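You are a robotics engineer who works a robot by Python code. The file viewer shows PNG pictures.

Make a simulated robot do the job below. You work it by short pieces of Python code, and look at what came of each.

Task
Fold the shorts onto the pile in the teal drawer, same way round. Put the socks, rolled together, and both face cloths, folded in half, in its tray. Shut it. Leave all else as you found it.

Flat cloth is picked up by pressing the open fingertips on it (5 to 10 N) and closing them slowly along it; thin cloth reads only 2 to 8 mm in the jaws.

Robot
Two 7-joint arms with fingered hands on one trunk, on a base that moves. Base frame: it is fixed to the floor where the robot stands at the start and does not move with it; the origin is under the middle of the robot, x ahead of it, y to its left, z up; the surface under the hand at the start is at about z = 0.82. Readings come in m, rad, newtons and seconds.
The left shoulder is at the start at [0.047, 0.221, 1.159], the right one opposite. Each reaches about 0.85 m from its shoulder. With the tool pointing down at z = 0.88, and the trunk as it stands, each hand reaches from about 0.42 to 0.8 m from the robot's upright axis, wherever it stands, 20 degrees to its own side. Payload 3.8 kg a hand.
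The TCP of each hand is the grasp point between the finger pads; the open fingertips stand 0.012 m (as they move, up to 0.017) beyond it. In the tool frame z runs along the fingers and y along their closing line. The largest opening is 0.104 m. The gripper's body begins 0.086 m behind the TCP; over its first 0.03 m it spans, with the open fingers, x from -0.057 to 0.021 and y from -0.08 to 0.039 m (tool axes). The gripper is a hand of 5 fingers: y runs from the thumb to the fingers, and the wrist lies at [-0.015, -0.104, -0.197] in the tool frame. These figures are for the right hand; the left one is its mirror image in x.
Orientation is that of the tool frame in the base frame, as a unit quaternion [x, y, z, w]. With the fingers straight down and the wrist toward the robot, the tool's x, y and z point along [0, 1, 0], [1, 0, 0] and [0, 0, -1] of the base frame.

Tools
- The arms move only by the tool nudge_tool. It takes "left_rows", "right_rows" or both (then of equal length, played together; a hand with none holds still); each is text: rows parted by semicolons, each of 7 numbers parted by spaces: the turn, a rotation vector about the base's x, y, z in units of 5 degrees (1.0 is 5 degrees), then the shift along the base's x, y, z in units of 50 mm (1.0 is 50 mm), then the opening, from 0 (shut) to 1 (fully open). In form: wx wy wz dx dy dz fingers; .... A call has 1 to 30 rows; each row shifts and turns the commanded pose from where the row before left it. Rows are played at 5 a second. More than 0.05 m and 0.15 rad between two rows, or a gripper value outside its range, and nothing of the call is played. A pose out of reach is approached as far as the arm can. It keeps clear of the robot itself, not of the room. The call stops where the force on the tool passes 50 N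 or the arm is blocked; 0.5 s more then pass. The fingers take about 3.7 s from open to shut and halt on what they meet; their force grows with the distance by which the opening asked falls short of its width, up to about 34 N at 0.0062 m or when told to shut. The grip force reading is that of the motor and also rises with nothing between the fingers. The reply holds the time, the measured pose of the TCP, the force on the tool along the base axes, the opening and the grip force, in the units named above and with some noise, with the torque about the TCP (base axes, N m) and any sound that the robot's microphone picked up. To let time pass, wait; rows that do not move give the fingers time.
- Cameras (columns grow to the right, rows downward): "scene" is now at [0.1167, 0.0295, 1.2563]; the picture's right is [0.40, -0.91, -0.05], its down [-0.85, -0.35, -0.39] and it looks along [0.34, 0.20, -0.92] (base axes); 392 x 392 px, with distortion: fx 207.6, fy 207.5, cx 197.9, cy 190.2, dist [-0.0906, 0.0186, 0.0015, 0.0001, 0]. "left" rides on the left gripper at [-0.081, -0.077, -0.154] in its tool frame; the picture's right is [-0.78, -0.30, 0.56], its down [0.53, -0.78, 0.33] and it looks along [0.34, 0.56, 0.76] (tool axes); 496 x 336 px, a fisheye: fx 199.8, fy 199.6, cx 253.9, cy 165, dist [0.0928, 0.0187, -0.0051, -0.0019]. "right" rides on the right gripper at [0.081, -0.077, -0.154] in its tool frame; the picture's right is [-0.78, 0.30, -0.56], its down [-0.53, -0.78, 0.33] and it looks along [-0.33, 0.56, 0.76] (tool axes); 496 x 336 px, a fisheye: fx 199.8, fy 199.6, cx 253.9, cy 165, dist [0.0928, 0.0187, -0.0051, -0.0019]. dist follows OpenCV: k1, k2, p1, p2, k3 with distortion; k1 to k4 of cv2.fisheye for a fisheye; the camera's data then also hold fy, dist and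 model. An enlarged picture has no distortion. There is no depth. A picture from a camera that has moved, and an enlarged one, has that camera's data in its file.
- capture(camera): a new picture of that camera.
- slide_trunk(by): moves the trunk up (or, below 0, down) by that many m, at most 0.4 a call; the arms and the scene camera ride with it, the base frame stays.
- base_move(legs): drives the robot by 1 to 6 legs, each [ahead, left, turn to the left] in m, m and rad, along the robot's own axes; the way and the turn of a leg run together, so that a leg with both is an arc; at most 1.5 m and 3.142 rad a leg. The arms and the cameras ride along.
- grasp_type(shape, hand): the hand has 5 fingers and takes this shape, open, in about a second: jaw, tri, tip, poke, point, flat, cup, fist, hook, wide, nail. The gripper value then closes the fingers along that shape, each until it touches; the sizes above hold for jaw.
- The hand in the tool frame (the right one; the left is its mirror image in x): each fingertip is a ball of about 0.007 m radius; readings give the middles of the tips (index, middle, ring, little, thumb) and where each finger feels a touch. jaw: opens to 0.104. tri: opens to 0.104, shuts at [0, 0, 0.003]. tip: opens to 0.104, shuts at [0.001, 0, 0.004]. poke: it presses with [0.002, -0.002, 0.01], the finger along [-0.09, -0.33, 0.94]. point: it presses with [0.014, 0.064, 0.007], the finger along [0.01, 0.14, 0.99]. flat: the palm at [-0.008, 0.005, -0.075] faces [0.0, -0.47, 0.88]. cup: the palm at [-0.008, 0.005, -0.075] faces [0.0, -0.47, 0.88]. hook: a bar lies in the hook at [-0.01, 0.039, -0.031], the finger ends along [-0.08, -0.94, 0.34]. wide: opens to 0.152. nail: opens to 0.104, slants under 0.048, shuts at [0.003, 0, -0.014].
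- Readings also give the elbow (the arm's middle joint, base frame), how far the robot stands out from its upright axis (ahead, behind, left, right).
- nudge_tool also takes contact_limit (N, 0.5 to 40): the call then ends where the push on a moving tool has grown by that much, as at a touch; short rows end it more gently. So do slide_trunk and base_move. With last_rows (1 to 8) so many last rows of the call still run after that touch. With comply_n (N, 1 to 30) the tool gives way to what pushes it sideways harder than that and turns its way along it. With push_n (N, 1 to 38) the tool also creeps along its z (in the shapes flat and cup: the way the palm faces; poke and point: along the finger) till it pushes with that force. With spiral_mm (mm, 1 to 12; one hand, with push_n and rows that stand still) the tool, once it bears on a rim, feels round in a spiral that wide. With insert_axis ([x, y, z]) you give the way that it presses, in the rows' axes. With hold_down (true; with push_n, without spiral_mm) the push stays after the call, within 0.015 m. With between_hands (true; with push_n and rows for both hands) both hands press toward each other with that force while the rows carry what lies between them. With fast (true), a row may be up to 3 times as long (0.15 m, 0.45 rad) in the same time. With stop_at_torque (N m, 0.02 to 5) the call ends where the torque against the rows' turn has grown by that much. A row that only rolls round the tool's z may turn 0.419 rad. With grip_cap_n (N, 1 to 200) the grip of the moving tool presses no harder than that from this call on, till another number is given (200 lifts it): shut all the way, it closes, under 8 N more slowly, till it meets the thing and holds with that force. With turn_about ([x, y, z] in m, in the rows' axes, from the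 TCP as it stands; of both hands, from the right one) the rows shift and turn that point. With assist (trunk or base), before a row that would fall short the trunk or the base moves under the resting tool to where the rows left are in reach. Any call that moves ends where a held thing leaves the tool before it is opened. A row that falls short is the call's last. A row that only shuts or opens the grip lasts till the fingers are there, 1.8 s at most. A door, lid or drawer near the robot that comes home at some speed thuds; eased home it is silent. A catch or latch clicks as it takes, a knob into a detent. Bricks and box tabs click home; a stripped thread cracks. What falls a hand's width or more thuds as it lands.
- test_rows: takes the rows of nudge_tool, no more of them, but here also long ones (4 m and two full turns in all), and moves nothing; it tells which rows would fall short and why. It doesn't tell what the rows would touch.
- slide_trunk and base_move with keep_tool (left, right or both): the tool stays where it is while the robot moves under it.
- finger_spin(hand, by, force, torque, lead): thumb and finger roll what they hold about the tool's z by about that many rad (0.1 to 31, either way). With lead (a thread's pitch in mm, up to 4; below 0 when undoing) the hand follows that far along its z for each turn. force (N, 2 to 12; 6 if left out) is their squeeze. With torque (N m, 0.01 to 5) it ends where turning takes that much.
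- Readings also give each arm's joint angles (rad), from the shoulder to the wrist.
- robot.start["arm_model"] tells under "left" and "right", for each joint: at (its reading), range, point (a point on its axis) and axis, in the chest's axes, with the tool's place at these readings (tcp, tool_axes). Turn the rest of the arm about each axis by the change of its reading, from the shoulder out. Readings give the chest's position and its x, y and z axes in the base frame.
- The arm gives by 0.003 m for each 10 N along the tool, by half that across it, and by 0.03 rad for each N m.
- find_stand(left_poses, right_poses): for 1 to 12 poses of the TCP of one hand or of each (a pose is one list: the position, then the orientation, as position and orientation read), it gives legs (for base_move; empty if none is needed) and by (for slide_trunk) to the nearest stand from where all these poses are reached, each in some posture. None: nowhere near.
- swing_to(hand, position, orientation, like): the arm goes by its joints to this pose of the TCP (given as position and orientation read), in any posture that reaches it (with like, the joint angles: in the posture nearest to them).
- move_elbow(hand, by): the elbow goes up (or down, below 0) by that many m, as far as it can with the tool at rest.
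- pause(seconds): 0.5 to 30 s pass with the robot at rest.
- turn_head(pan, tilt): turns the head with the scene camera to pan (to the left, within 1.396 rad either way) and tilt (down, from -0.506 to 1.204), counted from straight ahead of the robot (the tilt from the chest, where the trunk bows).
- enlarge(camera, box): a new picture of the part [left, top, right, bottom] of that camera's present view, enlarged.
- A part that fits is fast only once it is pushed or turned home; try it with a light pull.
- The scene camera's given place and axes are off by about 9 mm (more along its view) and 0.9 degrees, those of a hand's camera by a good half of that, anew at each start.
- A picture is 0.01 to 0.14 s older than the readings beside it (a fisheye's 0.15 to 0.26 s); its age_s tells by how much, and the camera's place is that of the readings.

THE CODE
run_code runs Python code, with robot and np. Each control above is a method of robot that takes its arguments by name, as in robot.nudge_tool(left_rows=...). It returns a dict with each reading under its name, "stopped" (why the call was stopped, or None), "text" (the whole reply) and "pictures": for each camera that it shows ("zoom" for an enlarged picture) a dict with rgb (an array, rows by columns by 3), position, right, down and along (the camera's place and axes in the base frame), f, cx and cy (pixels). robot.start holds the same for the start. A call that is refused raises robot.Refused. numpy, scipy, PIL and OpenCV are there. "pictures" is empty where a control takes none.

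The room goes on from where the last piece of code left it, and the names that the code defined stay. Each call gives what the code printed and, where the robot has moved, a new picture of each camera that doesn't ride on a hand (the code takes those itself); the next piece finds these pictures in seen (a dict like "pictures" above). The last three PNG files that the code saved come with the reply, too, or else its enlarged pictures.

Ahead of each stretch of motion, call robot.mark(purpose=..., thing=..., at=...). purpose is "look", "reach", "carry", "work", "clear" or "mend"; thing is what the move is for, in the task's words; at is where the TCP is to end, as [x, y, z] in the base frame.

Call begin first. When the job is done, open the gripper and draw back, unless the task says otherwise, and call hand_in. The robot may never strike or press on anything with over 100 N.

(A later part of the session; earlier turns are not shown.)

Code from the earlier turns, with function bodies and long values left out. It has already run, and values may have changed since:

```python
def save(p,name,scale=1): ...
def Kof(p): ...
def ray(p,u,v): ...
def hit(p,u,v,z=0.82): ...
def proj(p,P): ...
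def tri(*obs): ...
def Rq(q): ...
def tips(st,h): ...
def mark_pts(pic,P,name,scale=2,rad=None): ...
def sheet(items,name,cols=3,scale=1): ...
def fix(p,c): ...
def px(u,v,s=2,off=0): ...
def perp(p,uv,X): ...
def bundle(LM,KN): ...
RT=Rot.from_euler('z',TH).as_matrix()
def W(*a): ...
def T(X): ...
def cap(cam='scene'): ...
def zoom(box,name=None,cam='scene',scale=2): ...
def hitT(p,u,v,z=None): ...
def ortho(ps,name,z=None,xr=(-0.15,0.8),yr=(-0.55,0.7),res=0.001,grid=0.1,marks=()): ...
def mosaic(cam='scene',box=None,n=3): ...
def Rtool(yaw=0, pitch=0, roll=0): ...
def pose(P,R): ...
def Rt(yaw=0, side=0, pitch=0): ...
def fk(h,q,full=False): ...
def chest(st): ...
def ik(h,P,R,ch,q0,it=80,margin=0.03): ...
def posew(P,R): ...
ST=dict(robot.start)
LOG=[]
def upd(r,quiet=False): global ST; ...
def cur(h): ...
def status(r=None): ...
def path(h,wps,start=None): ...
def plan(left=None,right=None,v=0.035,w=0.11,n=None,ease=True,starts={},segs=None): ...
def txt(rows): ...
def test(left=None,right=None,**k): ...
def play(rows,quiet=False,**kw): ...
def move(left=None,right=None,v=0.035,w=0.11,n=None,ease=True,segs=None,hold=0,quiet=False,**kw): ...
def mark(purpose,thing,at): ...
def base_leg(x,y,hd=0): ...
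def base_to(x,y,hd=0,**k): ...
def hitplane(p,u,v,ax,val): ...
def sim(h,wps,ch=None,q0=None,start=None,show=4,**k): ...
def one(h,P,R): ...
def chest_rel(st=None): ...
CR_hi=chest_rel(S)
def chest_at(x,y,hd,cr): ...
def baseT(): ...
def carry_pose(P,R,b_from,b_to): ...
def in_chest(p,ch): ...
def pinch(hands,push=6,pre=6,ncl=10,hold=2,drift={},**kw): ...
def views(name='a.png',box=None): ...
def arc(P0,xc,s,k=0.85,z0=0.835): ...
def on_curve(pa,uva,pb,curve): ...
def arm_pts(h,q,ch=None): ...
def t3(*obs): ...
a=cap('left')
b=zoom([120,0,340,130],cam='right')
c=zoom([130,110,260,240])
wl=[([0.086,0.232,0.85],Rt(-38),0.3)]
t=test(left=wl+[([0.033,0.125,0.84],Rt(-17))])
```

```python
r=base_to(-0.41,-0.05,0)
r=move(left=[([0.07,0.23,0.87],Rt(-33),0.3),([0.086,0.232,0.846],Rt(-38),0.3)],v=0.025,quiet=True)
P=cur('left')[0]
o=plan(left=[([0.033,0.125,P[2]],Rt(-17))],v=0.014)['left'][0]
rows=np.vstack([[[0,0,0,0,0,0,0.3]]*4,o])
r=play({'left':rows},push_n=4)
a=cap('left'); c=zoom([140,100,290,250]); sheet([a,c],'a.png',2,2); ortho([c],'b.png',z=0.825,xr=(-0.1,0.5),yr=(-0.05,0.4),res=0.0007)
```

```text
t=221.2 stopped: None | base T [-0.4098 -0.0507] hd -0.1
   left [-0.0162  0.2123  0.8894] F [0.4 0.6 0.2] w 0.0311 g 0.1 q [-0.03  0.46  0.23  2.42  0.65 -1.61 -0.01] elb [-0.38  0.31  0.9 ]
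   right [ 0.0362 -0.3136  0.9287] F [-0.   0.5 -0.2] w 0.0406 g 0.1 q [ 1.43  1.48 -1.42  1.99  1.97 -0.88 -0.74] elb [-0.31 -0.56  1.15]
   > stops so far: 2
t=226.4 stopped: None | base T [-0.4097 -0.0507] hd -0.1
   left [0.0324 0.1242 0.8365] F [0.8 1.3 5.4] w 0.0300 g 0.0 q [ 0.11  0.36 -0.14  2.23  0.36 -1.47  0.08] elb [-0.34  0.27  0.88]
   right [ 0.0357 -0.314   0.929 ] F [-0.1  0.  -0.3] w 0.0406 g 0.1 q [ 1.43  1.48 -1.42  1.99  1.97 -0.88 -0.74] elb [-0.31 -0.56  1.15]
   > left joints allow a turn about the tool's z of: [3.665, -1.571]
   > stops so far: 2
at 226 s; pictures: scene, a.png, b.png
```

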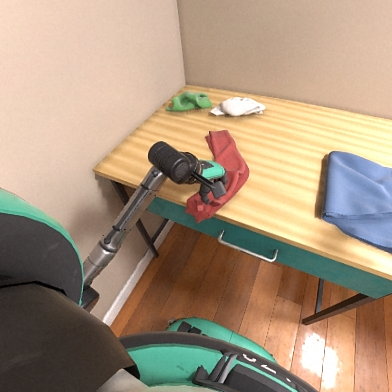

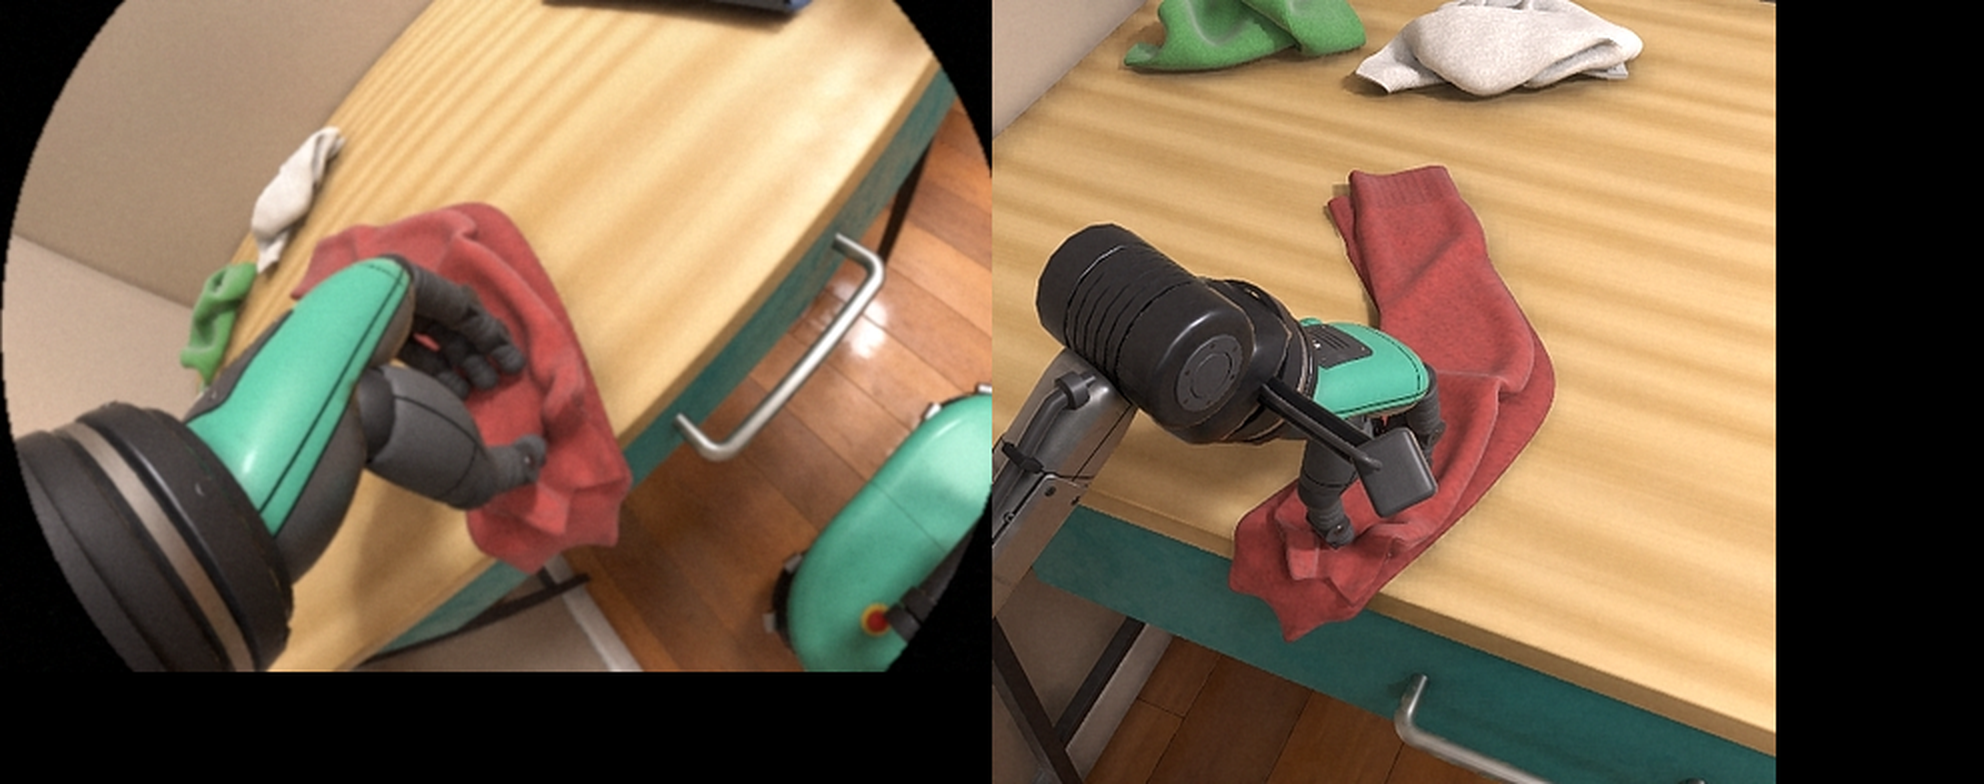

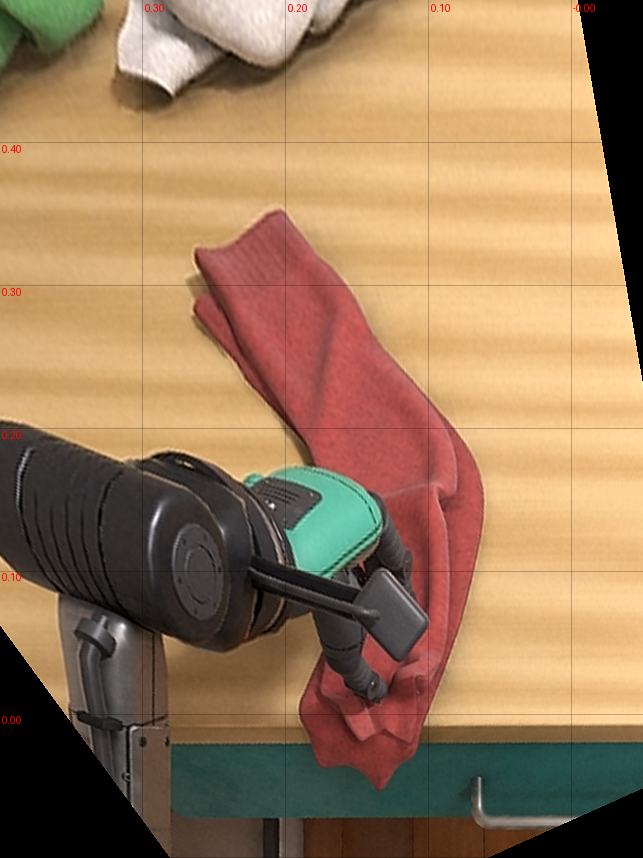

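```python
status()
import inspect
```

```text
t=226.4 stopped: None | base T [-0.4097 -0.0507] hd -0.1
   left [0.0324 0.1242 0.8365] F [0.8 1.3 5.4] w 0.0300 g 0.0 q [ 0.11  0.36 -0.14  2.23  0.36 -1.47  0.08] elb [-0.34  0.27  0.88]
   right [ 0.0357 -0.314   0.929 ] F [-0.1  0.  -0.3] w 0.0406 g 0.1 q [ 1.43  1.48 -1.42  1.99  1.97 -0.88 -0.74] elb [-0.31 -0.56  1.15]
   > left joints allow a turn about the tool's z of: [3.665, -1.571]
   > stops so far: 2
at 226 s; pictures: none, as the robot has not moved
```

```python
p,l,r=views('a.png')
ms=mosaic('scene',None,3)
ortho(ms,'c.png',xr=(-0.15,0.72),yr=(-0.45,0.6),res=0.001)
print(robot.start.keys())
```

```text
dict_keys(['stopped', 'text', 'time_s', 'left_position', 'left_orientation', 'left_wrist_force', 'left_ft_torque', 'left_grip_width', 'left_gripper_force', 'left_shape', 'left_fingertips', 'left_joint angles', 'left_elbow', 'right_position', 'right_orientation', 'right_wrist_force', 'right_ft_torque', 'right_grip_width', 'right_gripper_force', 'right_shape', 'right_fingertips', 'right_joint angles', 'right_elbow', 'trunk travel left (down, up)', 'robot x, y, heading', 'stands out', 'chest position', 'chest axes', 'head pan, tilt', 'pictures', 'arm_model'])
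at 227 s; pictures: a.png, b.png, c.png
```

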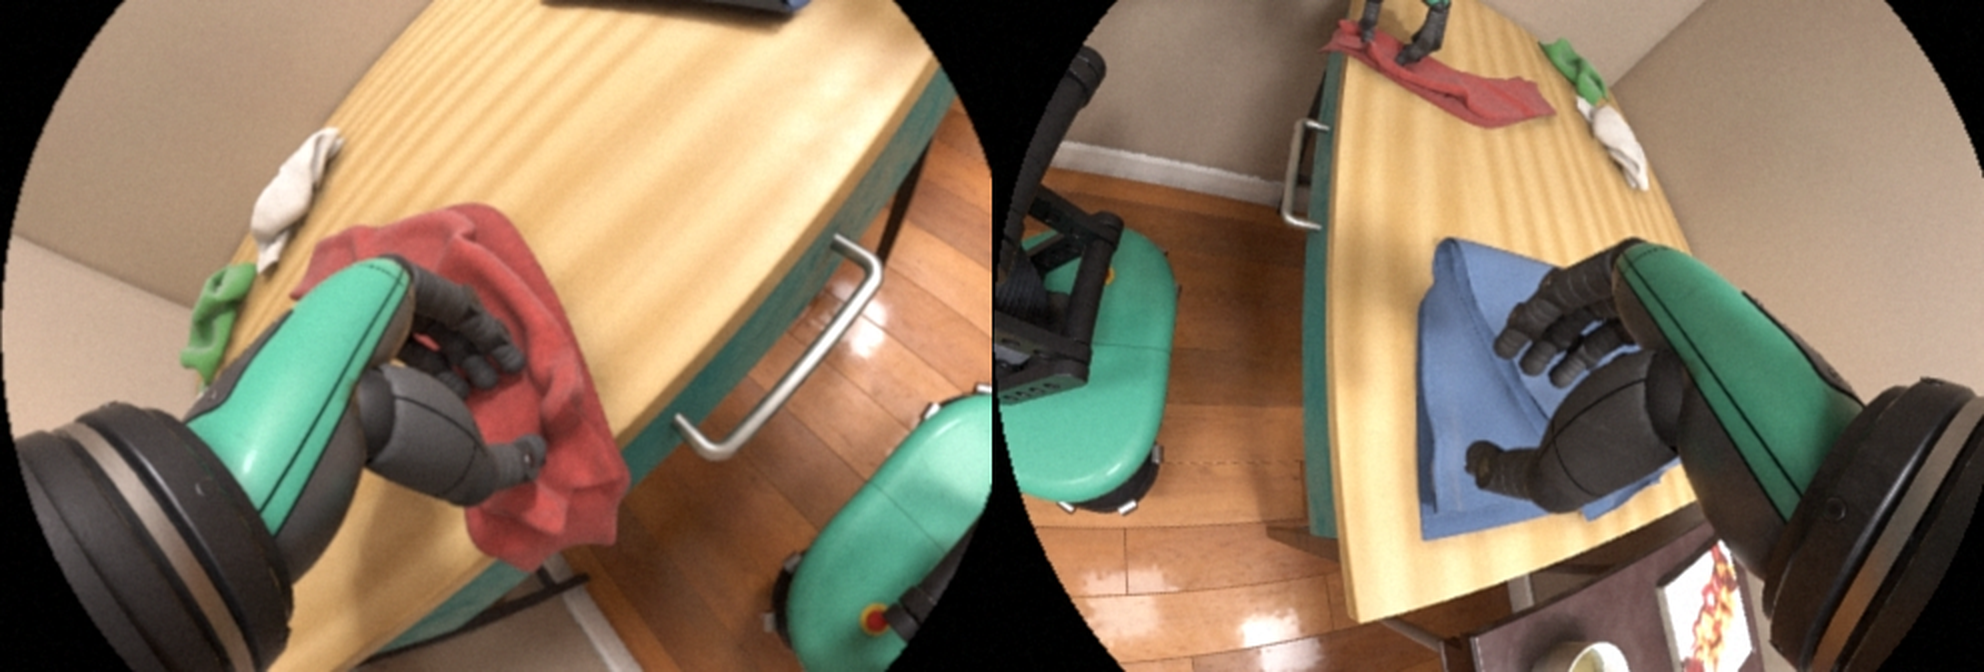

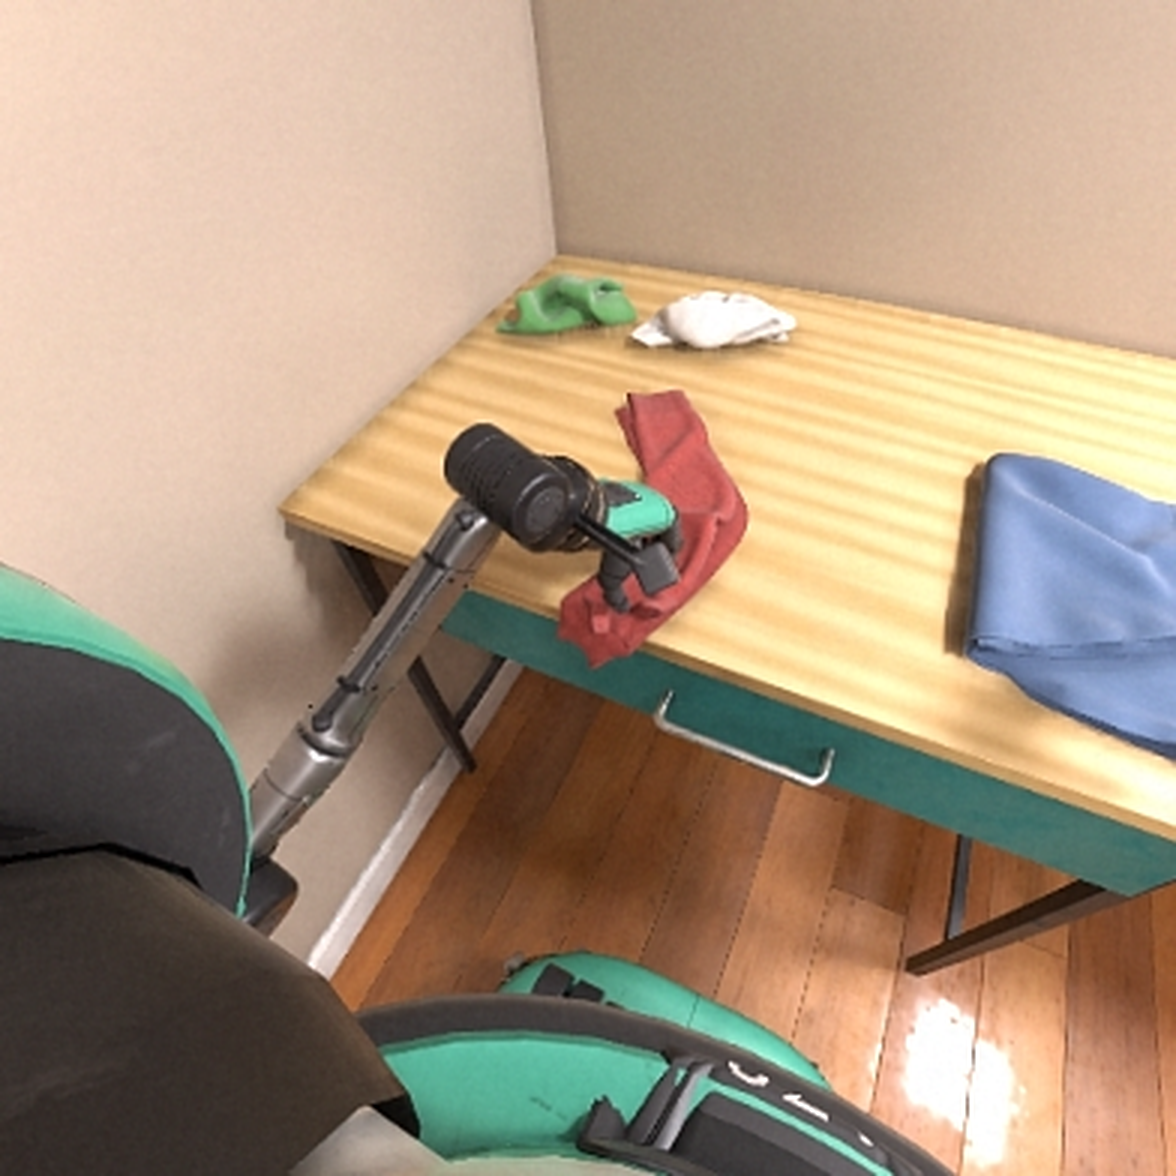

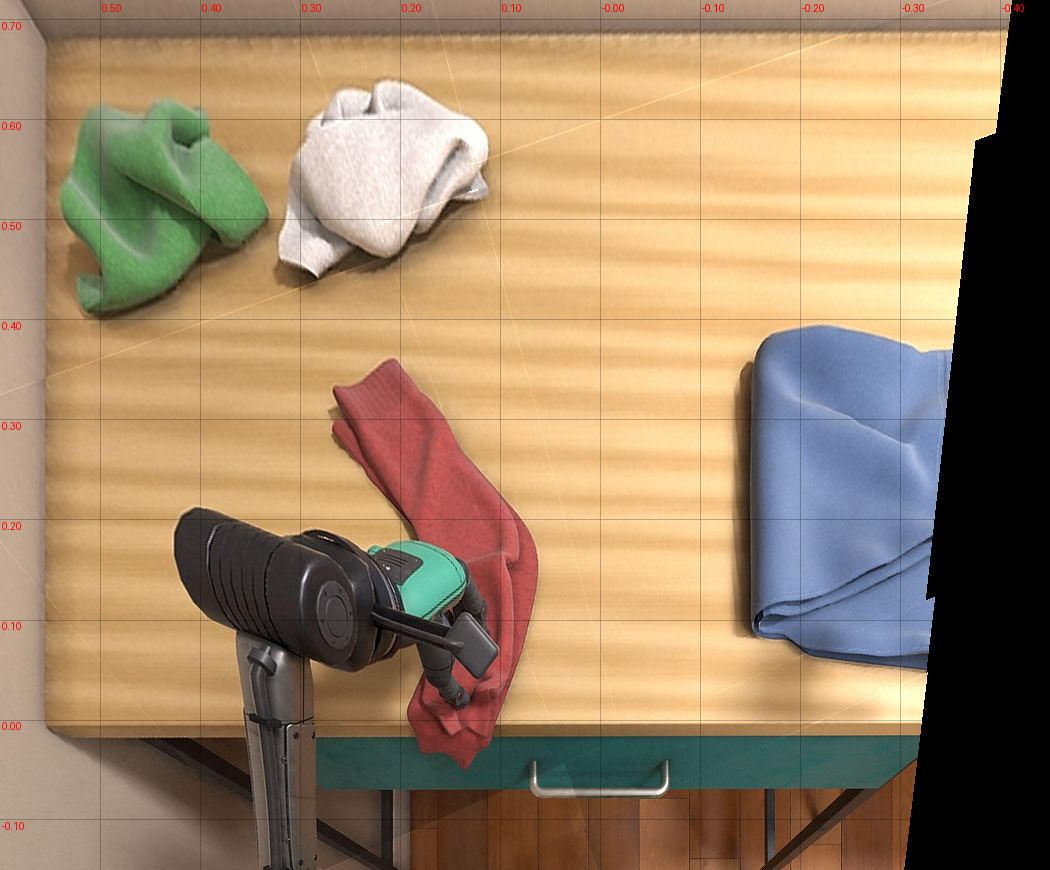

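```python
a=zoom([170,175,250,235],cam='scene'); b=zoom([200,170,340,300],cam='left'); c=zoom([140,0,290,80],cam='right')
sheet([a,b,c],'a.png',3,1.5)
for j in robot.start['arm_model']['left']['joints'] if 'joints' in robot.start['arm_model']['left'] else [robot.start['arm_model']['left']]: print(j)
wps=[((0.007,0.132,0.8365),Rt(-17),0.3),((-0.02,0.14,0.88),Rt(-17,0,15),0.4),((-0.09,0.165,0.85),Rt(-17,0,55),0.5),((-0.025,0.147,0.82),Rt(-17,0,55),0.5),((0.0,0.14,0.87),Rt(-17,0,15),0),((0.06,0.12,0.86),Rt(-17,0,-40),0)]
sim('left',wps); test(left=wps)
```

```text
{'at': [-0.48956, 0.43738, 0.588, 2.43683, 0.72518, -1.30952, -0.00942], 'range': [[-1.15192, 2.96706], [-0.40143, 2.56563], [-2.56563, 2.56563], [0.03491, 2.51327], [-2.86234, 2.86234], [-2.00713, 2.00713], [-3.00197, 3.00197]], 'point': [[0.0398, 0.152, 0.0002], [0.0398, 0.221, 0.0002], [0.0024, 0.2582, -0.0698], [-0.0596, 0.3596, -0.2386], [0.0428, 0.3794, -0.2067], [0.2372, 0.38, -0.0974], [0.2756, 0.3796, -0.1368]], 'axis': [[0.0, -1.0, -0.0001], [0.8826, 0.0, -0.4701], [0.4259, -0.4237, 0.7995], [0.3238, -0.7537, -0.5719], [-0.8718, -0.0028, -0.4899], [-0.0015, -1.0, 0.0084], [-0.6984, 0.007, 0.7156]], 'slides': [False, False, False, False, False, False, False], 'tcp': [0.3657, 0.3636, -0.2798], 'tool_axes': [[0.0082, 1.0, -0.0018], [0.9919, -0.0079, 0.1272], [0.1271, -0.0029, -0.9919]]}
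0 [0.0324 0.1242 0.8365] e 0.000 [ 0.12  0.36 -0.15  2.23  0.36 -1.47  0.08] elb [-0.34  0.27  0.88]
3 [-0.0135  0.138   0.8718] e 0.007 [-0.16  0.41  0.02  2.48  0.42 -1.29  0.06] elb [-0.41  0.29  0.89]
4 [-0.0239  0.1413  0.8799] e 0.025 [-0.26  0.4   0.09  2.48  0.49 -1.12 -0.01] elb [-0.44  0.29  0.9 ]
5 [-0.0372  0.1458  0.8783] e 0.034 [-0.43  0.31  0.17  2.48  0.59 -0.88 -0.2 ] elb [-0.49  0.26  0.91]
6 [-0.0516  0.1509  0.8751] e 0.035 [-0.61  0.24  0.23  2.48  0.79 -0.63 -0.46] elb [-0.54  0.25  0.93]
7 [-0.0657  0.156   0.8704] e 0.026 [-0.8   0.29  0.23  2.48  1.06 -0.35 -0.71] elb [-0.57  0.26  0.97]
8 [-0.0778  0.1605  0.8646] e 0.011 [-1.01  0.64  0.2   2.48  1.34  0.12 -0.86] elb [-0.56  0.35  1.04]
12 [-0.0277  0.1477  0.8206] e 0.000 [-0.64  0.85 -0.2   2.18  1.12  0.53 -0.62] elb [-0.48  0.39  1.  ]
16 [-0.0096  0.1428  0.8471] e 0.000 [-0.51 -0.04  0.18  2.43  0.74 -0.71 -0.69] elb [-0.52  0.16  0.91]
18 [-0.005   0.1415  0.8651] e 0.004 [-0.31 -0.07  0.16  2.48  0.47 -1.09 -0.47] elb [-0.46  0.16  0.88]
19 [-0.0017  0.1405  0.8696] e 0.002 [-0.21 -0.05  0.13  2.48  0.37 -1.27 -0.39] elb [-0.44  0.16  0.87]
20 [0.0028 0.1391 0.87  ] e 0.000 [-0.11 -0.03  0.1   2.46  0.29 -1.43 -0.32] elb [-0.4   0.16  0.87]
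24 [0.0269 0.1313 0.8686] e 0.000 [ 0.33  0.02 -0.03  2.13  0.13 -1.94 -0.19] elb [-0.28  0.17  0.88]
28 [0.0566 0.1212 0.8613] e 0.000 [ 0.85  0.46 -0.6   1.62  0.79 -1.98  0.32] elb [-0.17  0.29  0.97]
29 [0.06 0.12 0.86] e 0.000 [ 0.9   0.46 -0.66  1.55  0.83 -1.98  0.32] elb [-0.16  0.28  0.98]
29 rows: left hand would fall short: row 4, 5, 6, 7, 8, 9, 27, 28, 29 (row 4: joint 4 at its end (1 is at the shoulder); short by 0.013 m and 0.105 rad; another posture of the arm reaches the last pose; with assist the robot looks for a place from which the rows are in reach)
left fingertips at the last pose, as now bent (base frame): [[0.389, 0.291, 0.84], [0.392, 0.308, 0.84], [0.397, 0.324, 0.842], [0.409, 0.336, 0.851], [0.356, 0.304, 0.871]]
at 227 s; pictures: scene
```

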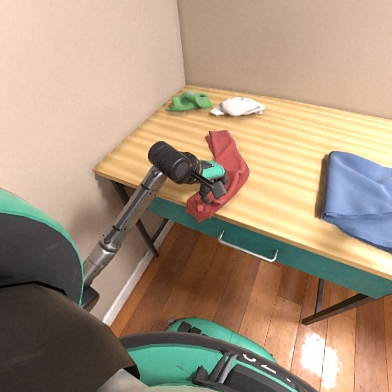

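```python
print(a['rgb'].shape,b['rgb'].shape,c['rgb'].shape)
sheet([a,b,c],'d.png',2,1)
q0=np.array(ST['left_joint angles'])
for bx,by in [(-0.41,-0.05),(-0.46,-0.05),(-0.48,-0.08),(-0.5,-0.12),(-0.45,-0.15)]:
    ch=chest_at(bx,by,0,CR_hi)
    q,e=ik('left',W(np.array([0.007,0.132,0.8365])),Rt(-17),ch,q0)
    print(bx,by,np.round(q,2),e)
    q,w=sim('left',wps[1:],ch=ch,q0=q,start=(np.array([0.007,0.132,0.8365]),Rt(-17),0.3),show=7)
    print('worst',w)
```

```text
(392, 392, 3) (496, 496, 3) (496, 496, 3)
-0.41 -0.05 [ 0.01  0.39 -0.1   2.33  0.38 -1.48  0.08] 7.426747976632919e-06
Traceback (most recent call last):
  File "code88", line 8, in <module>
    q,w=sim('left',wps[1:],ch=ch,q0=q,start=(np.array([0.007,0.132,0.8365]),Rt(-17),0.3),show=7)
        ~~~^^^^^^^^^^^^^^^^^^^^^^^^^^^^^^^^^^^^^^^^^^^^^^^^^^^^^^^^^^^^^^^^^^^^^^^^^^^^^^^^^^^^^
  File "code16", line 9, in sim
    o=plan(**{h:wps},starts={h:start} if start else {},**k)[h]; q=np.array(ST[h+'_joint angles'] if q0 is None else q0); ch=ch or chest(ST); worst=0
      ~~~~^^^^^^^^^^^^^^^^^^^^^^^^^^^^^^^^^^^^^^^^^^^^^^^^^
  File "code11", line 28, in plan
    H={h:path(h,x,starts.get(h)) for h,x in(('left',left),('right',right)) if x}
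         ~~~~^^^^^^^^^^^^^^^^^^^
  File "code11", line 23, in path
    P0,R0=start if start else cur(h); Ps=[P0];Rs=[R0];Os=[OPEN[h]]
    ^^^^^
ValueError: too many values to unpack (expected 2)
at 227 s; pictures: d.png
```

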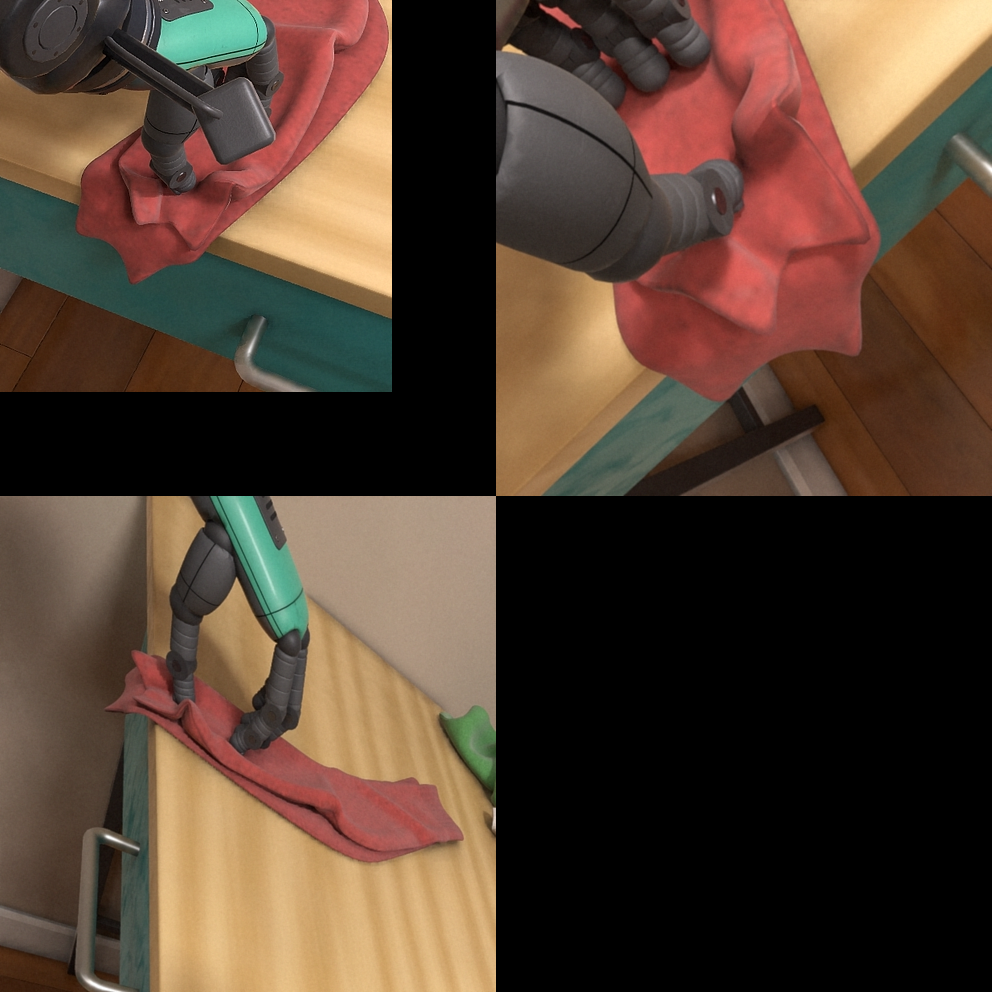

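```python
for nm,(u1,v1),(u2,v2),(u3,v3) in [('low tip R',(133,283),(859-496,355),(107,710-496)),('low tip L',(79,232),(718-496,401),None or (0,0)),('up tip R',(190,250),(868-496,239),(0,0)),('up tip L',(137,222),(770-496,331),(0,0))]:
    obs=[(a,u1,v1),(b,u2,v2)]+([(c,u3,v3)] if u3 else [])
    print(nm,t3(*obs))
for bx,by in [(-0.46,-0.05),(-0.48,-0.08),(-0.5,-0.12),(-0.45,-0.15)]:
    ch=chest_at(bx,by,0,CR_hi)
    q,e=ik('left',W(np.array([0.007,0.132,0.8365])),Rt(-17),ch,q0)
    print(bx,by,np.round(q,2),e)
    q,w=sim('left',wps[1:],ch=ch,q0=q,start=(np.array([0.007,0.132,0.8365]),Rt(-17)),show=7)
    print('worst',w)
```

```text
low tip R (array([-0.0413,  0.1402,  0.7951]), [0.0039, 0.001, 0.0042])
low tip L (array([-0.0266,  0.1799,  0.8078]), [0.0006, 0.0006])
up tip R (array([-0.0299,  0.1077,  0.8383]), [0.0024, 0.0024])
up tip L (array([-0.0307,  0.1379,  0.8461]), [0.0021, 0.0021])
-0.46 -0.05 [ 0.19  0.36 -0.14  2.15  0.39 -1.47  0.06] 3.266643880495221e-06
0 [0.007  0.132  0.8365] e 0.000 [ 0.19  0.36 -0.14  2.15  0.39 -1.47  0.06] elb [-0.37  0.27  0.89]
5 [-0.0464  0.149   0.8764] e 0.005 [-0.4   0.34  0.14  2.48  0.51 -0.82 -0.12] elb [-0.52  0.27  0.91]
6 [-0.0604  0.1541  0.8724] e 0.005 [-0.55  0.34  0.18  2.48  0.62 -0.58 -0.24] elb [-0.56  0.27  0.93]
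7 [-0.0731  0.1587  0.8672] e 0.000 [-0.7   0.38  0.19  2.48  0.72 -0.33 -0.33] elb [-0.59  0.28  0.96]
14 [-0.0138  0.1439  0.8311] e 0.000 [-0.44  0.31  0.05  2.23  0.81 -0.29 -0.53] elb [-0.54  0.26  0.91]
21 [0.0092 0.1372 0.8699] e 0.000 [ 0.18  0.16 -0.01  2.22  0.31 -1.56 -0.12] elb [-0.37  0.22  0.87]
28 [0.0567 0.1212 0.8613] e 0.000 [ 0.92  0.29 -0.49  1.37  0.6  -1.98  0.14] elb [-0.19  0.24  0.98]
29 [0.06 0.12 0.86] e 0.000 [ 0.97  0.29 -0.54  1.3   0.63 -1.98  0.14] elb [-0.18  0.24  0.99]
worst 0.005418150073691199
-0.48 -0.08 [ 0.23  0.39 -0.08  2.07  0.47 -1.45 -0.  ] 7.920005277852465e-05
0 [0.007  0.132  0.8365] e 0.000 [ 0.23  0.39 -0.08  2.07  0.47 -1.45 -0.  ] elb [-0.38  0.25  0.89]
7 [-0.0731  0.1587  0.8672] e 0.000 [-0.62  0.39  0.27  2.4   0.95 -0.39 -0.49] elb [-0.59  0.26  0.94]
14 [-0.0138  0.1439  0.8311] e 0.000 [-0.37  0.28  0.14  2.16  1.05 -0.38 -0.74] elb [-0.54  0.22  0.9 ]
21 [0.0092 0.1372 0.8699] e 0.000 [ 0.24  0.23  0.05  2.14  0.41 -1.54 -0.15] elb [-0.37  0.21  0.88]
28 [0.0567 0.1212 0.8613] e 0.000 [ 0.94  0.24 -0.37  1.26  0.47 -1.97 -0.01] elb [-0.21  0.2   0.98]
29 [0.06 0.12 0.86] e 0.000 [ 0.98  0.23 -0.39  1.18  0.46 -1.98 -0.02] elb [-0.2   0.19  0.99]
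worst 0.00019897925256727643
-0.5 -0.12 [ 0.27  0.44 -0.01  1.97  0.56 -1.42 -0.09] 1.7379626024999832e-06
0 [0.007  0.132  0.8365] e 0.000 [ 0.27  0.44 -0.01  1.97  0.56 -1.42 -0.09] elb [-0.39  0.22  0.9 ]
7 [-0.0731  0.1587  0.8672] e 0.000 [-0.5   0.31  0.38  2.3   1.19 -0.54 -0.72] elb [-0.59  0.2   0.92]
14 [-0.0138  0.1439  0.8311] e 0.000 [-0.33  0.52  0.14  2.06  1.19 -0.26 -0.67] elb [-0.54  0.25  0.92]
21 [0.0092 0.1372 0.8699] e 0.000 [ 0.27  0.5   0.01  2.03  0.62 -1.41 -0.05] elb [-0.39  0.24  0.91]
28 [0.0567 0.1212 0.8613] e 0.000 [ 1.02  0.33 -0.42  1.13  0.56 -1.9  -0.07] elb [-0.22  0.18  1.  ]
29 [0.06 0.12 0.86] e 0.000 [ 1.07  0.3  -0.44  1.04  0.55 -1.9  -0.08] elb [-0.21  0.17  1.01]
worst 0.00018004447814142516
-0.45 -0.15 [ 0.07  0.5   0.13  2.13  0.65 -1.41 -0.11] 1.951072737459543e-06
0 [0.007  0.132  0.8365] e 0.000 [ 0.07  0.5   0.13  2.13  0.65 -1.41 -0.11] elb [-0.39  0.21  0.9 ]
7 [-0.0731  0.1587  0.8672] e 0.000 [-0.62  0.16  0.56  2.35  1.47 -0.67 -1.01] elb [-0.58  0.13  0.93]
14 [-0.0138  0.1439  0.8311] e 0.000 [-0.46  0.26  0.37  2.14  1.49 -0.51 -1.1 ] elb [-0.53  0.16  0.91]
21 [0.0092 0.1372 0.8699] e 0.000 [ 0.05  0.61  0.17  2.18  0.75 -1.36 -0.04] elb [-0.39  0.24  0.92]
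28 [0.0567 0.1212 0.8613] e 0.000 [ 0.86  0.51 -0.42  1.42  0.71 -1.95  0.01] elb [-0.21  0.2   0.98]
29 [0.06 0.12 0.86] e 0.000 [ 0.9   0.49 -0.45  1.35  0.7  -1.97  0.  ] elb [-0.2   0.2   0.99]
worst 0.00016299587159985244
at 227 s; pictures: none, as the robot has not moved
```

```python
print(ST['stands out'])
for L in LOG:
    if L.get('stopped'): print(L['time_s'],L['stopped'],L['robot x, y, heading'], T(np.array([*L['robot x, y, heading'][:2],0])))
```

```text
[0.52, 0.39, 0.39, 0.57]
8.1 stopped in leg 1: the robot was blocked (the scanner: something stands in an arm's way); the commanded pose is now the measured one [-0.2916, -0.0445, 0.093] [-0.6416 -0.1453  0.    ]
17.2 stopped in row 4 (left hand): the arm was blocked; the commanded pose is now the measured one [-0.2917, -0.0445, 0.093] [-0.6417 -0.1453  0.    ]
173.6 stopped in row 3 (right hand): the force on the tool changed by as much as was asked; the commanded pose now lies on the row's line, as far along as the tool got [0.0708, -0.0155, 0.109] [-0.2782 -0.1575  0.    ]
at 227 s; pictures: none, as the robot has not moved
```

```python
mark('reach','the socks',(-0.05,0.146,0.815))
base_to(-0.48,-0.09,0,keep_tool='left')
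wps=[((0.02,0.128,0.8365),Rt(-17),0.3),((0.008,0.131,0.868),Rt(-17,0,8),0.45),((-0.05,0.148,0.86),Rt(-17,0,38),0.7),((-0.062,0.15,0.815),Rt(-17,0,55),0.85)]
t=test(left=wps,segs=[2.5,3,5,4])
if 'every row' in t['text']:
    move(left=wps,segs=[2.5,3,5,4])
p=cap(); l=cap('left'); r=cap('right')
def look3(name='a.png',cen=None,half=0.09):
    out=[]
    for cam in('scene','left','right'):
        p=cap(cam); c=np.array(cen,float); uv=proj(p,W(c)); d=np.linalg.norm(W(c)-p['position']); s=max(half/d*p['f'],30)
        h,w=p['rgb'].shape[:2]; s=min(s,h/2-1)
        u=np.clip(uv[0],s,w-s); v=np.clip(uv[1],s,h-s)
        out.append(zoom([u-s,v-s,u+s,v+s],cam=cam))
    sheet(out,name,3,1.3); return out
Z=look3('a.png',(-0.01,0.14,0.82),0.11)
```

```text
t=229.5 stopped: None | base T [-0.4801 -0.0885] hd 0.0
   left [0.0325 0.126  0.8356] F [ 0.5 -0.3  4.5] w 0.0185 g 1.1 q [ 0.32  0.38 -0.11  1.96  0.47 -1.42 -0.02] elb [-0.36  0.24  0.9 ]
   right [-0.0344 -0.3519  0.9289] F [ 0.1  0.3 -0.3] w 0.0406 g 0.2 q [ 1.43  1.48 -1.42  1.99  1.97 -0.88 -0.74] elb [-0.38 -0.6   1.15]
   > stops so far: 2
16 rows: every row is in reach
left fingertips at the last pose, as now bent (base frame): [[0.262, 0.306, 0.826], [0.265, 0.323, 0.826], [0.263, 0.341, 0.824], [0.257, 0.356, 0.833], [0.244, 0.315, 0.802]]
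t=233.1 stopped: None | base T [-0.4801 -0.0885] hd 0.0
   left [-0.062   0.1504  0.8146] F [-0.4  0.8 -0.1] w 0.0882 g 0.1 q [-0.56  0.88 -0.13  2.07  1.03  0.47 -0.42] elb [-0.53  0.35  0.99]
   right [-0.0341 -0.3516  0.9288] F [ 0.5  0.5 -0.1] w 0.0406 g 0.0 q [ 1.43  1.48 -1.41  1.99  1.97 -0.88 -0.74] elb [-0.38 -0.6   1.15]
   > left joints allow a turn about the tool's z of: [3.84, -1.571]
   > stops so far: 2
at 233 s; pictures: scene, a.png
```

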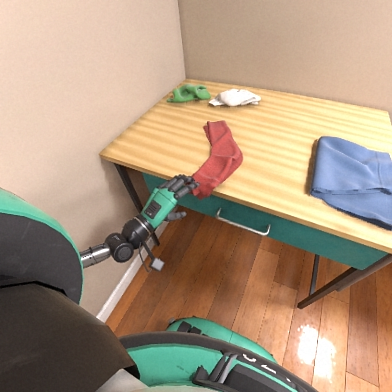

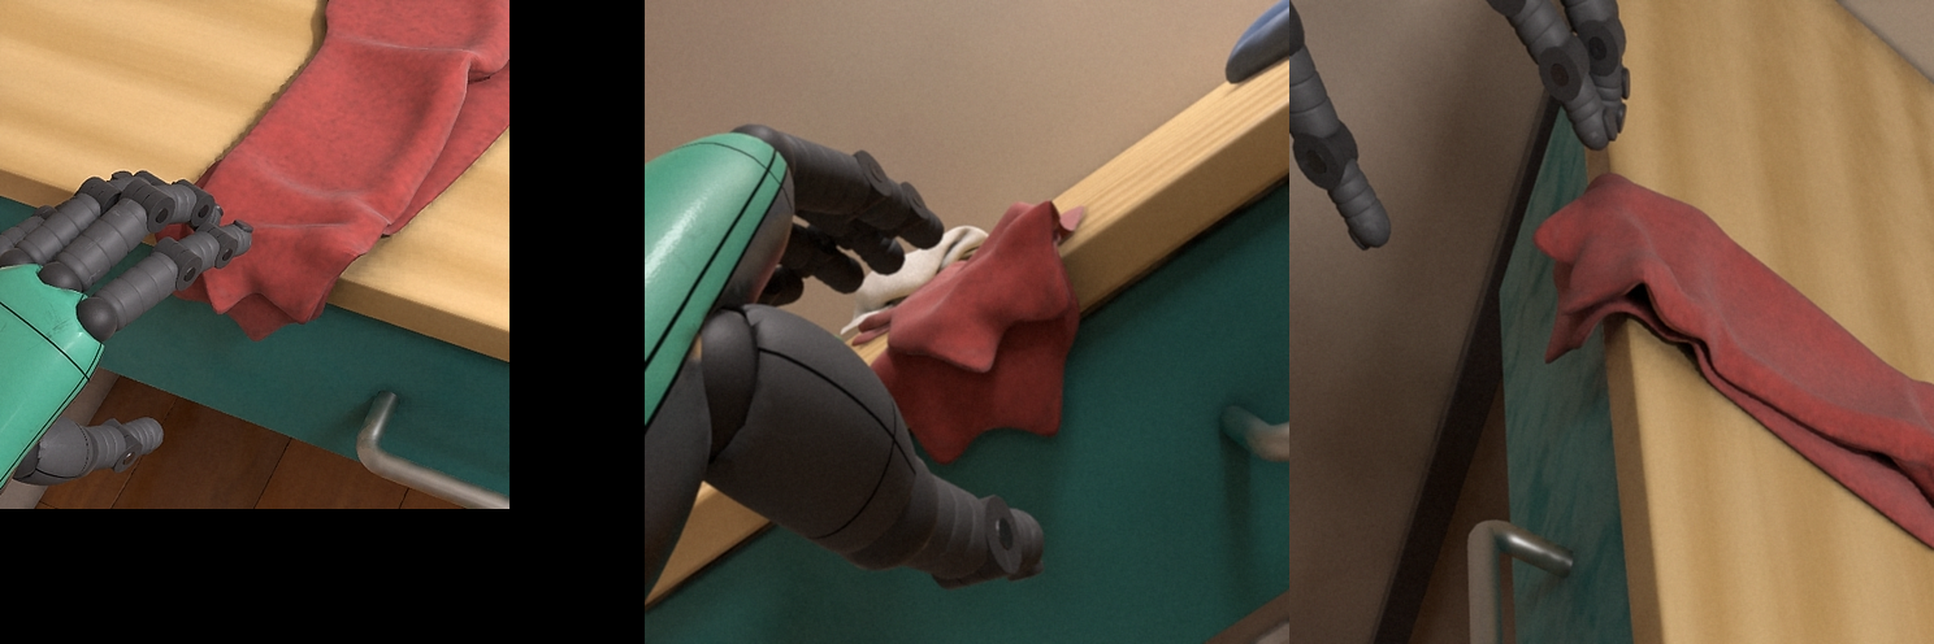

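```python
def P3(Z,*uv,scale=1.3):
    w=max(z['rgb'].shape[1] for z in Z); obs=[]
    for u,v in uv:
        k=int(u/scale//w); obs.append((Z[k],(u+0.5)/scale-0.5-k*w,(v+0.5)/scale-0.5))
    return t3(*obs)
print('low R',P3(Z,(258,340),(1059,433),(1549,361)))
print('low L',P3(Z,(180,298),(945,461)))
print('up mid',P3(Z,(220,313),(990,371)))
print('up R',P3(Z,(313,322),(1066,318)))
print('thumb',P3(Z,(150,433),(1022,535),(1373,228)))
print('index',P3(Z,(238,240),(922,228),(1596,133)))
print([np.round(T(np.array(x)),4) for x in ST['left_fingertips']])
```

```text
low R (array([-0.0257,  0.1369,  0.7707]), [0.0064, 0.0055, 0.0042])
low L (array([-0.0142,  0.1792,  0.7765]), [0.0014, 0.0014])
up mid (array([-0.0314,  0.1459,  0.8   ]), [0.0035, 0.0035])
up R (array([-0.0174,  0.11  ,  0.797 ]), [0.0008, 0.0008])
thumb (array([-0.0927,  0.1554,  0.7757]), [0.0065, 0.0041, 0.0041])
index (array([-0.0372,  0.1349,  0.8559]), [0.0046, 0.0025, 0.0039])
[array([-0.3472, -0.0826,  0.0038]), array([-0.3298, -0.0845,  0.0041]), array([-0.312 , -0.0853, -0.0003]), array([-0.2986, -0.0878, -0.0163]), array([-0.3533, -0.1862,  0.0024])]
at 233 s; pictures: none, as the robot has not moved
```

```python
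def by_thumb(Pt,R,o):
    return (np.array(Pt)+RT.T@(R@np.array([0,0.008+0.052*o,-0.002])),R,o)
def by_fing(Pf,R,o):
    return (np.array(Pf)-RT.T@(R@np.array([0,0.007+0.052*o,0.003])),R,o)
R=Rt(-15,0,65)
print(RT.T@R)
wps=[by_thumb((-0.055,0.15,0.752),R,1.0),by_thumb((-0.012,0.141,0.752),R,1.0),by_thumb((-0.022,0.142,0.778),R,0.8),by_thumb((-0.033,0.144,0.803),R,0.5),by_thumb((-0.022,0.141,0.822),Rt(-15,0,60),0.2),((-0.012,0.138,0.84),Rt(-15,0,55),0)]
for w in wps: print(w[0],w[2])
t=test(left=wps,segs=[3,3,3.5,4.5,4.5,3.5])
if 'every row' in t['text']:
    mark('reach','the socks',wps[-1][0])
    move(left=wps,segs=[3,3,3.5,4.5,4.5,3.5],hold=2)
Z=look3('a.png',(0.0,0.14,0.83),0.11)
```

```text
[[ 0.2588  0.4082  0.8754]
 [ 0.9659 -0.1094 -0.2346]
 [ 0.      0.9063 -0.4226]]
[-0.0323  0.1439  0.8072] 1.0
[0.0107 0.1349 0.8072] 1.0
[-0.0035  0.137   0.8238] 0.8
[-0.0209  0.1408  0.8347] 0.5
[-0.0148  0.1391  0.8389] 0.2
(-0.012, 0.138, 0.84) 0
24 rows: every row is in reach
left fingertips at the last pose, as now bent (base frame): [[0.333, 0.297, 0.88], [0.335, 0.314, 0.88], [0.335, 0.331, 0.883], [0.324, 0.347, 0.891], [0.274, 0.312, 0.795]]
t=238.8 stopped: None | base T [-0.4801 -0.0885] hd 0.0
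   left [-0.0128  0.1378  0.8401] F [-0.6  0.3 -0.2] w 0.0000 g 33.9 q [-0.39  0.7  -0.11  2.06  1.09  0.25 -0.55] elb [-0.52  0.32  0.95]
   right [-0.0342 -0.3517  0.9288] F [ 0.5  0.3 -0.3] w 0.0406 g 0.0 q [ 1.43  1.48 -1.42  1.99  1.97 -0.88 -0.74] elb [-0.38 -0.6   1.15]
   > left joints allow a turn about the tool's z of: [4.189, -0.349]
   > stops so far: 2
at 239 s; pictures: scene, a.png
```

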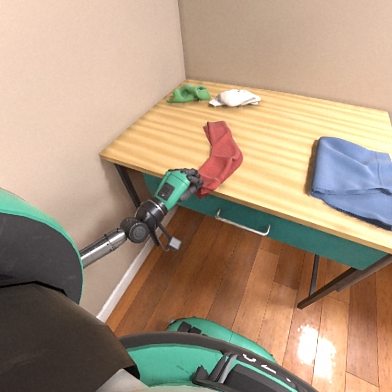

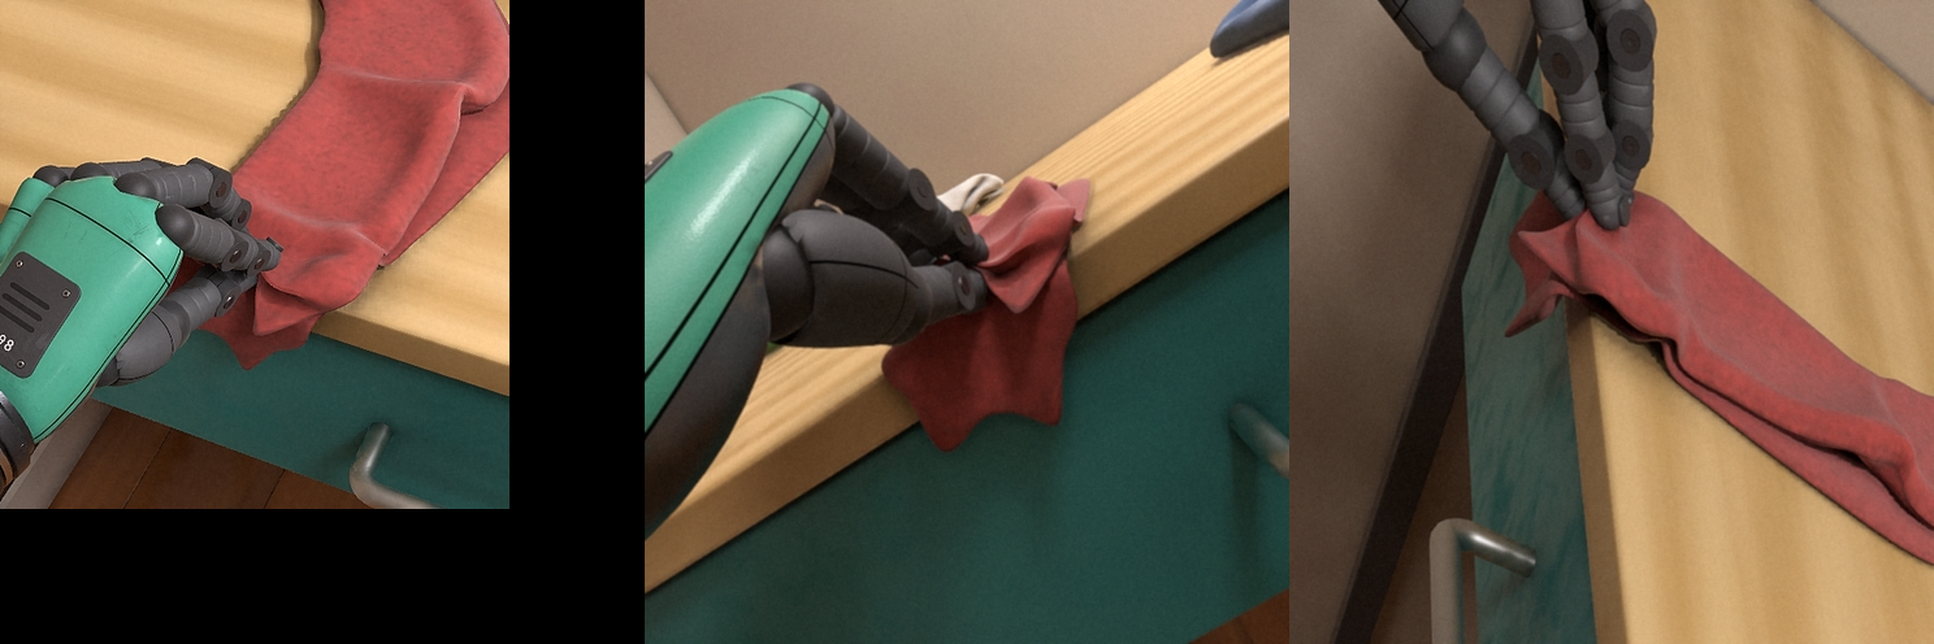

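```python
print('low mid',P3(Z,(250,369),(947,449),(1508,336)))
print('low R',P3(Z,(303,345),(1058,423)))
print('low L',P3(Z,(200,333),(883,368)))
print('up R',P3(Z,(256,333),(1019,311),(1520,231)))
for x in(-0.007,0,0.005): print(x, proj(Z[2],W(np.array([x,0.15,0.794])))*1.3+[1290,0], proj(Z[2],W(np.array([x,0.15,0.75])))*1.3+[1290,0])
print('post',P3(Z,(383,428),(1240,412),(1532,562)))
z=zoom([195,10,275,90],'b.png',cam='right',scale=2)
```

```text
low mid (array([-0.0285,  0.1523,  0.7808]), [0.0167, 0.0213, 0.0086])
low R (array([0.0246, 0.1375, 0.7456]), [0.0055, 0.0055])
low L (array([-0.0495,  0.1559,  0.8296]), [0.0105, 0.0105])
up R (array([-0.0407,  0.1234,  0.8237]), [0.0059, 0.004, 0.0037])
-0.007 [1584.0946  319.7616] [1545.5461  414.5865]
0 [1600.4802  329.2255] [1561.2592  422.7156]
0.005 [1612.0127  335.8864] [1572.3283  428.4421]
post (array([-0.0066,  0.0772,  0.734 ]), [0.0063, 0.0029, 0.0037])
at 240 s; pictures: b.png
```

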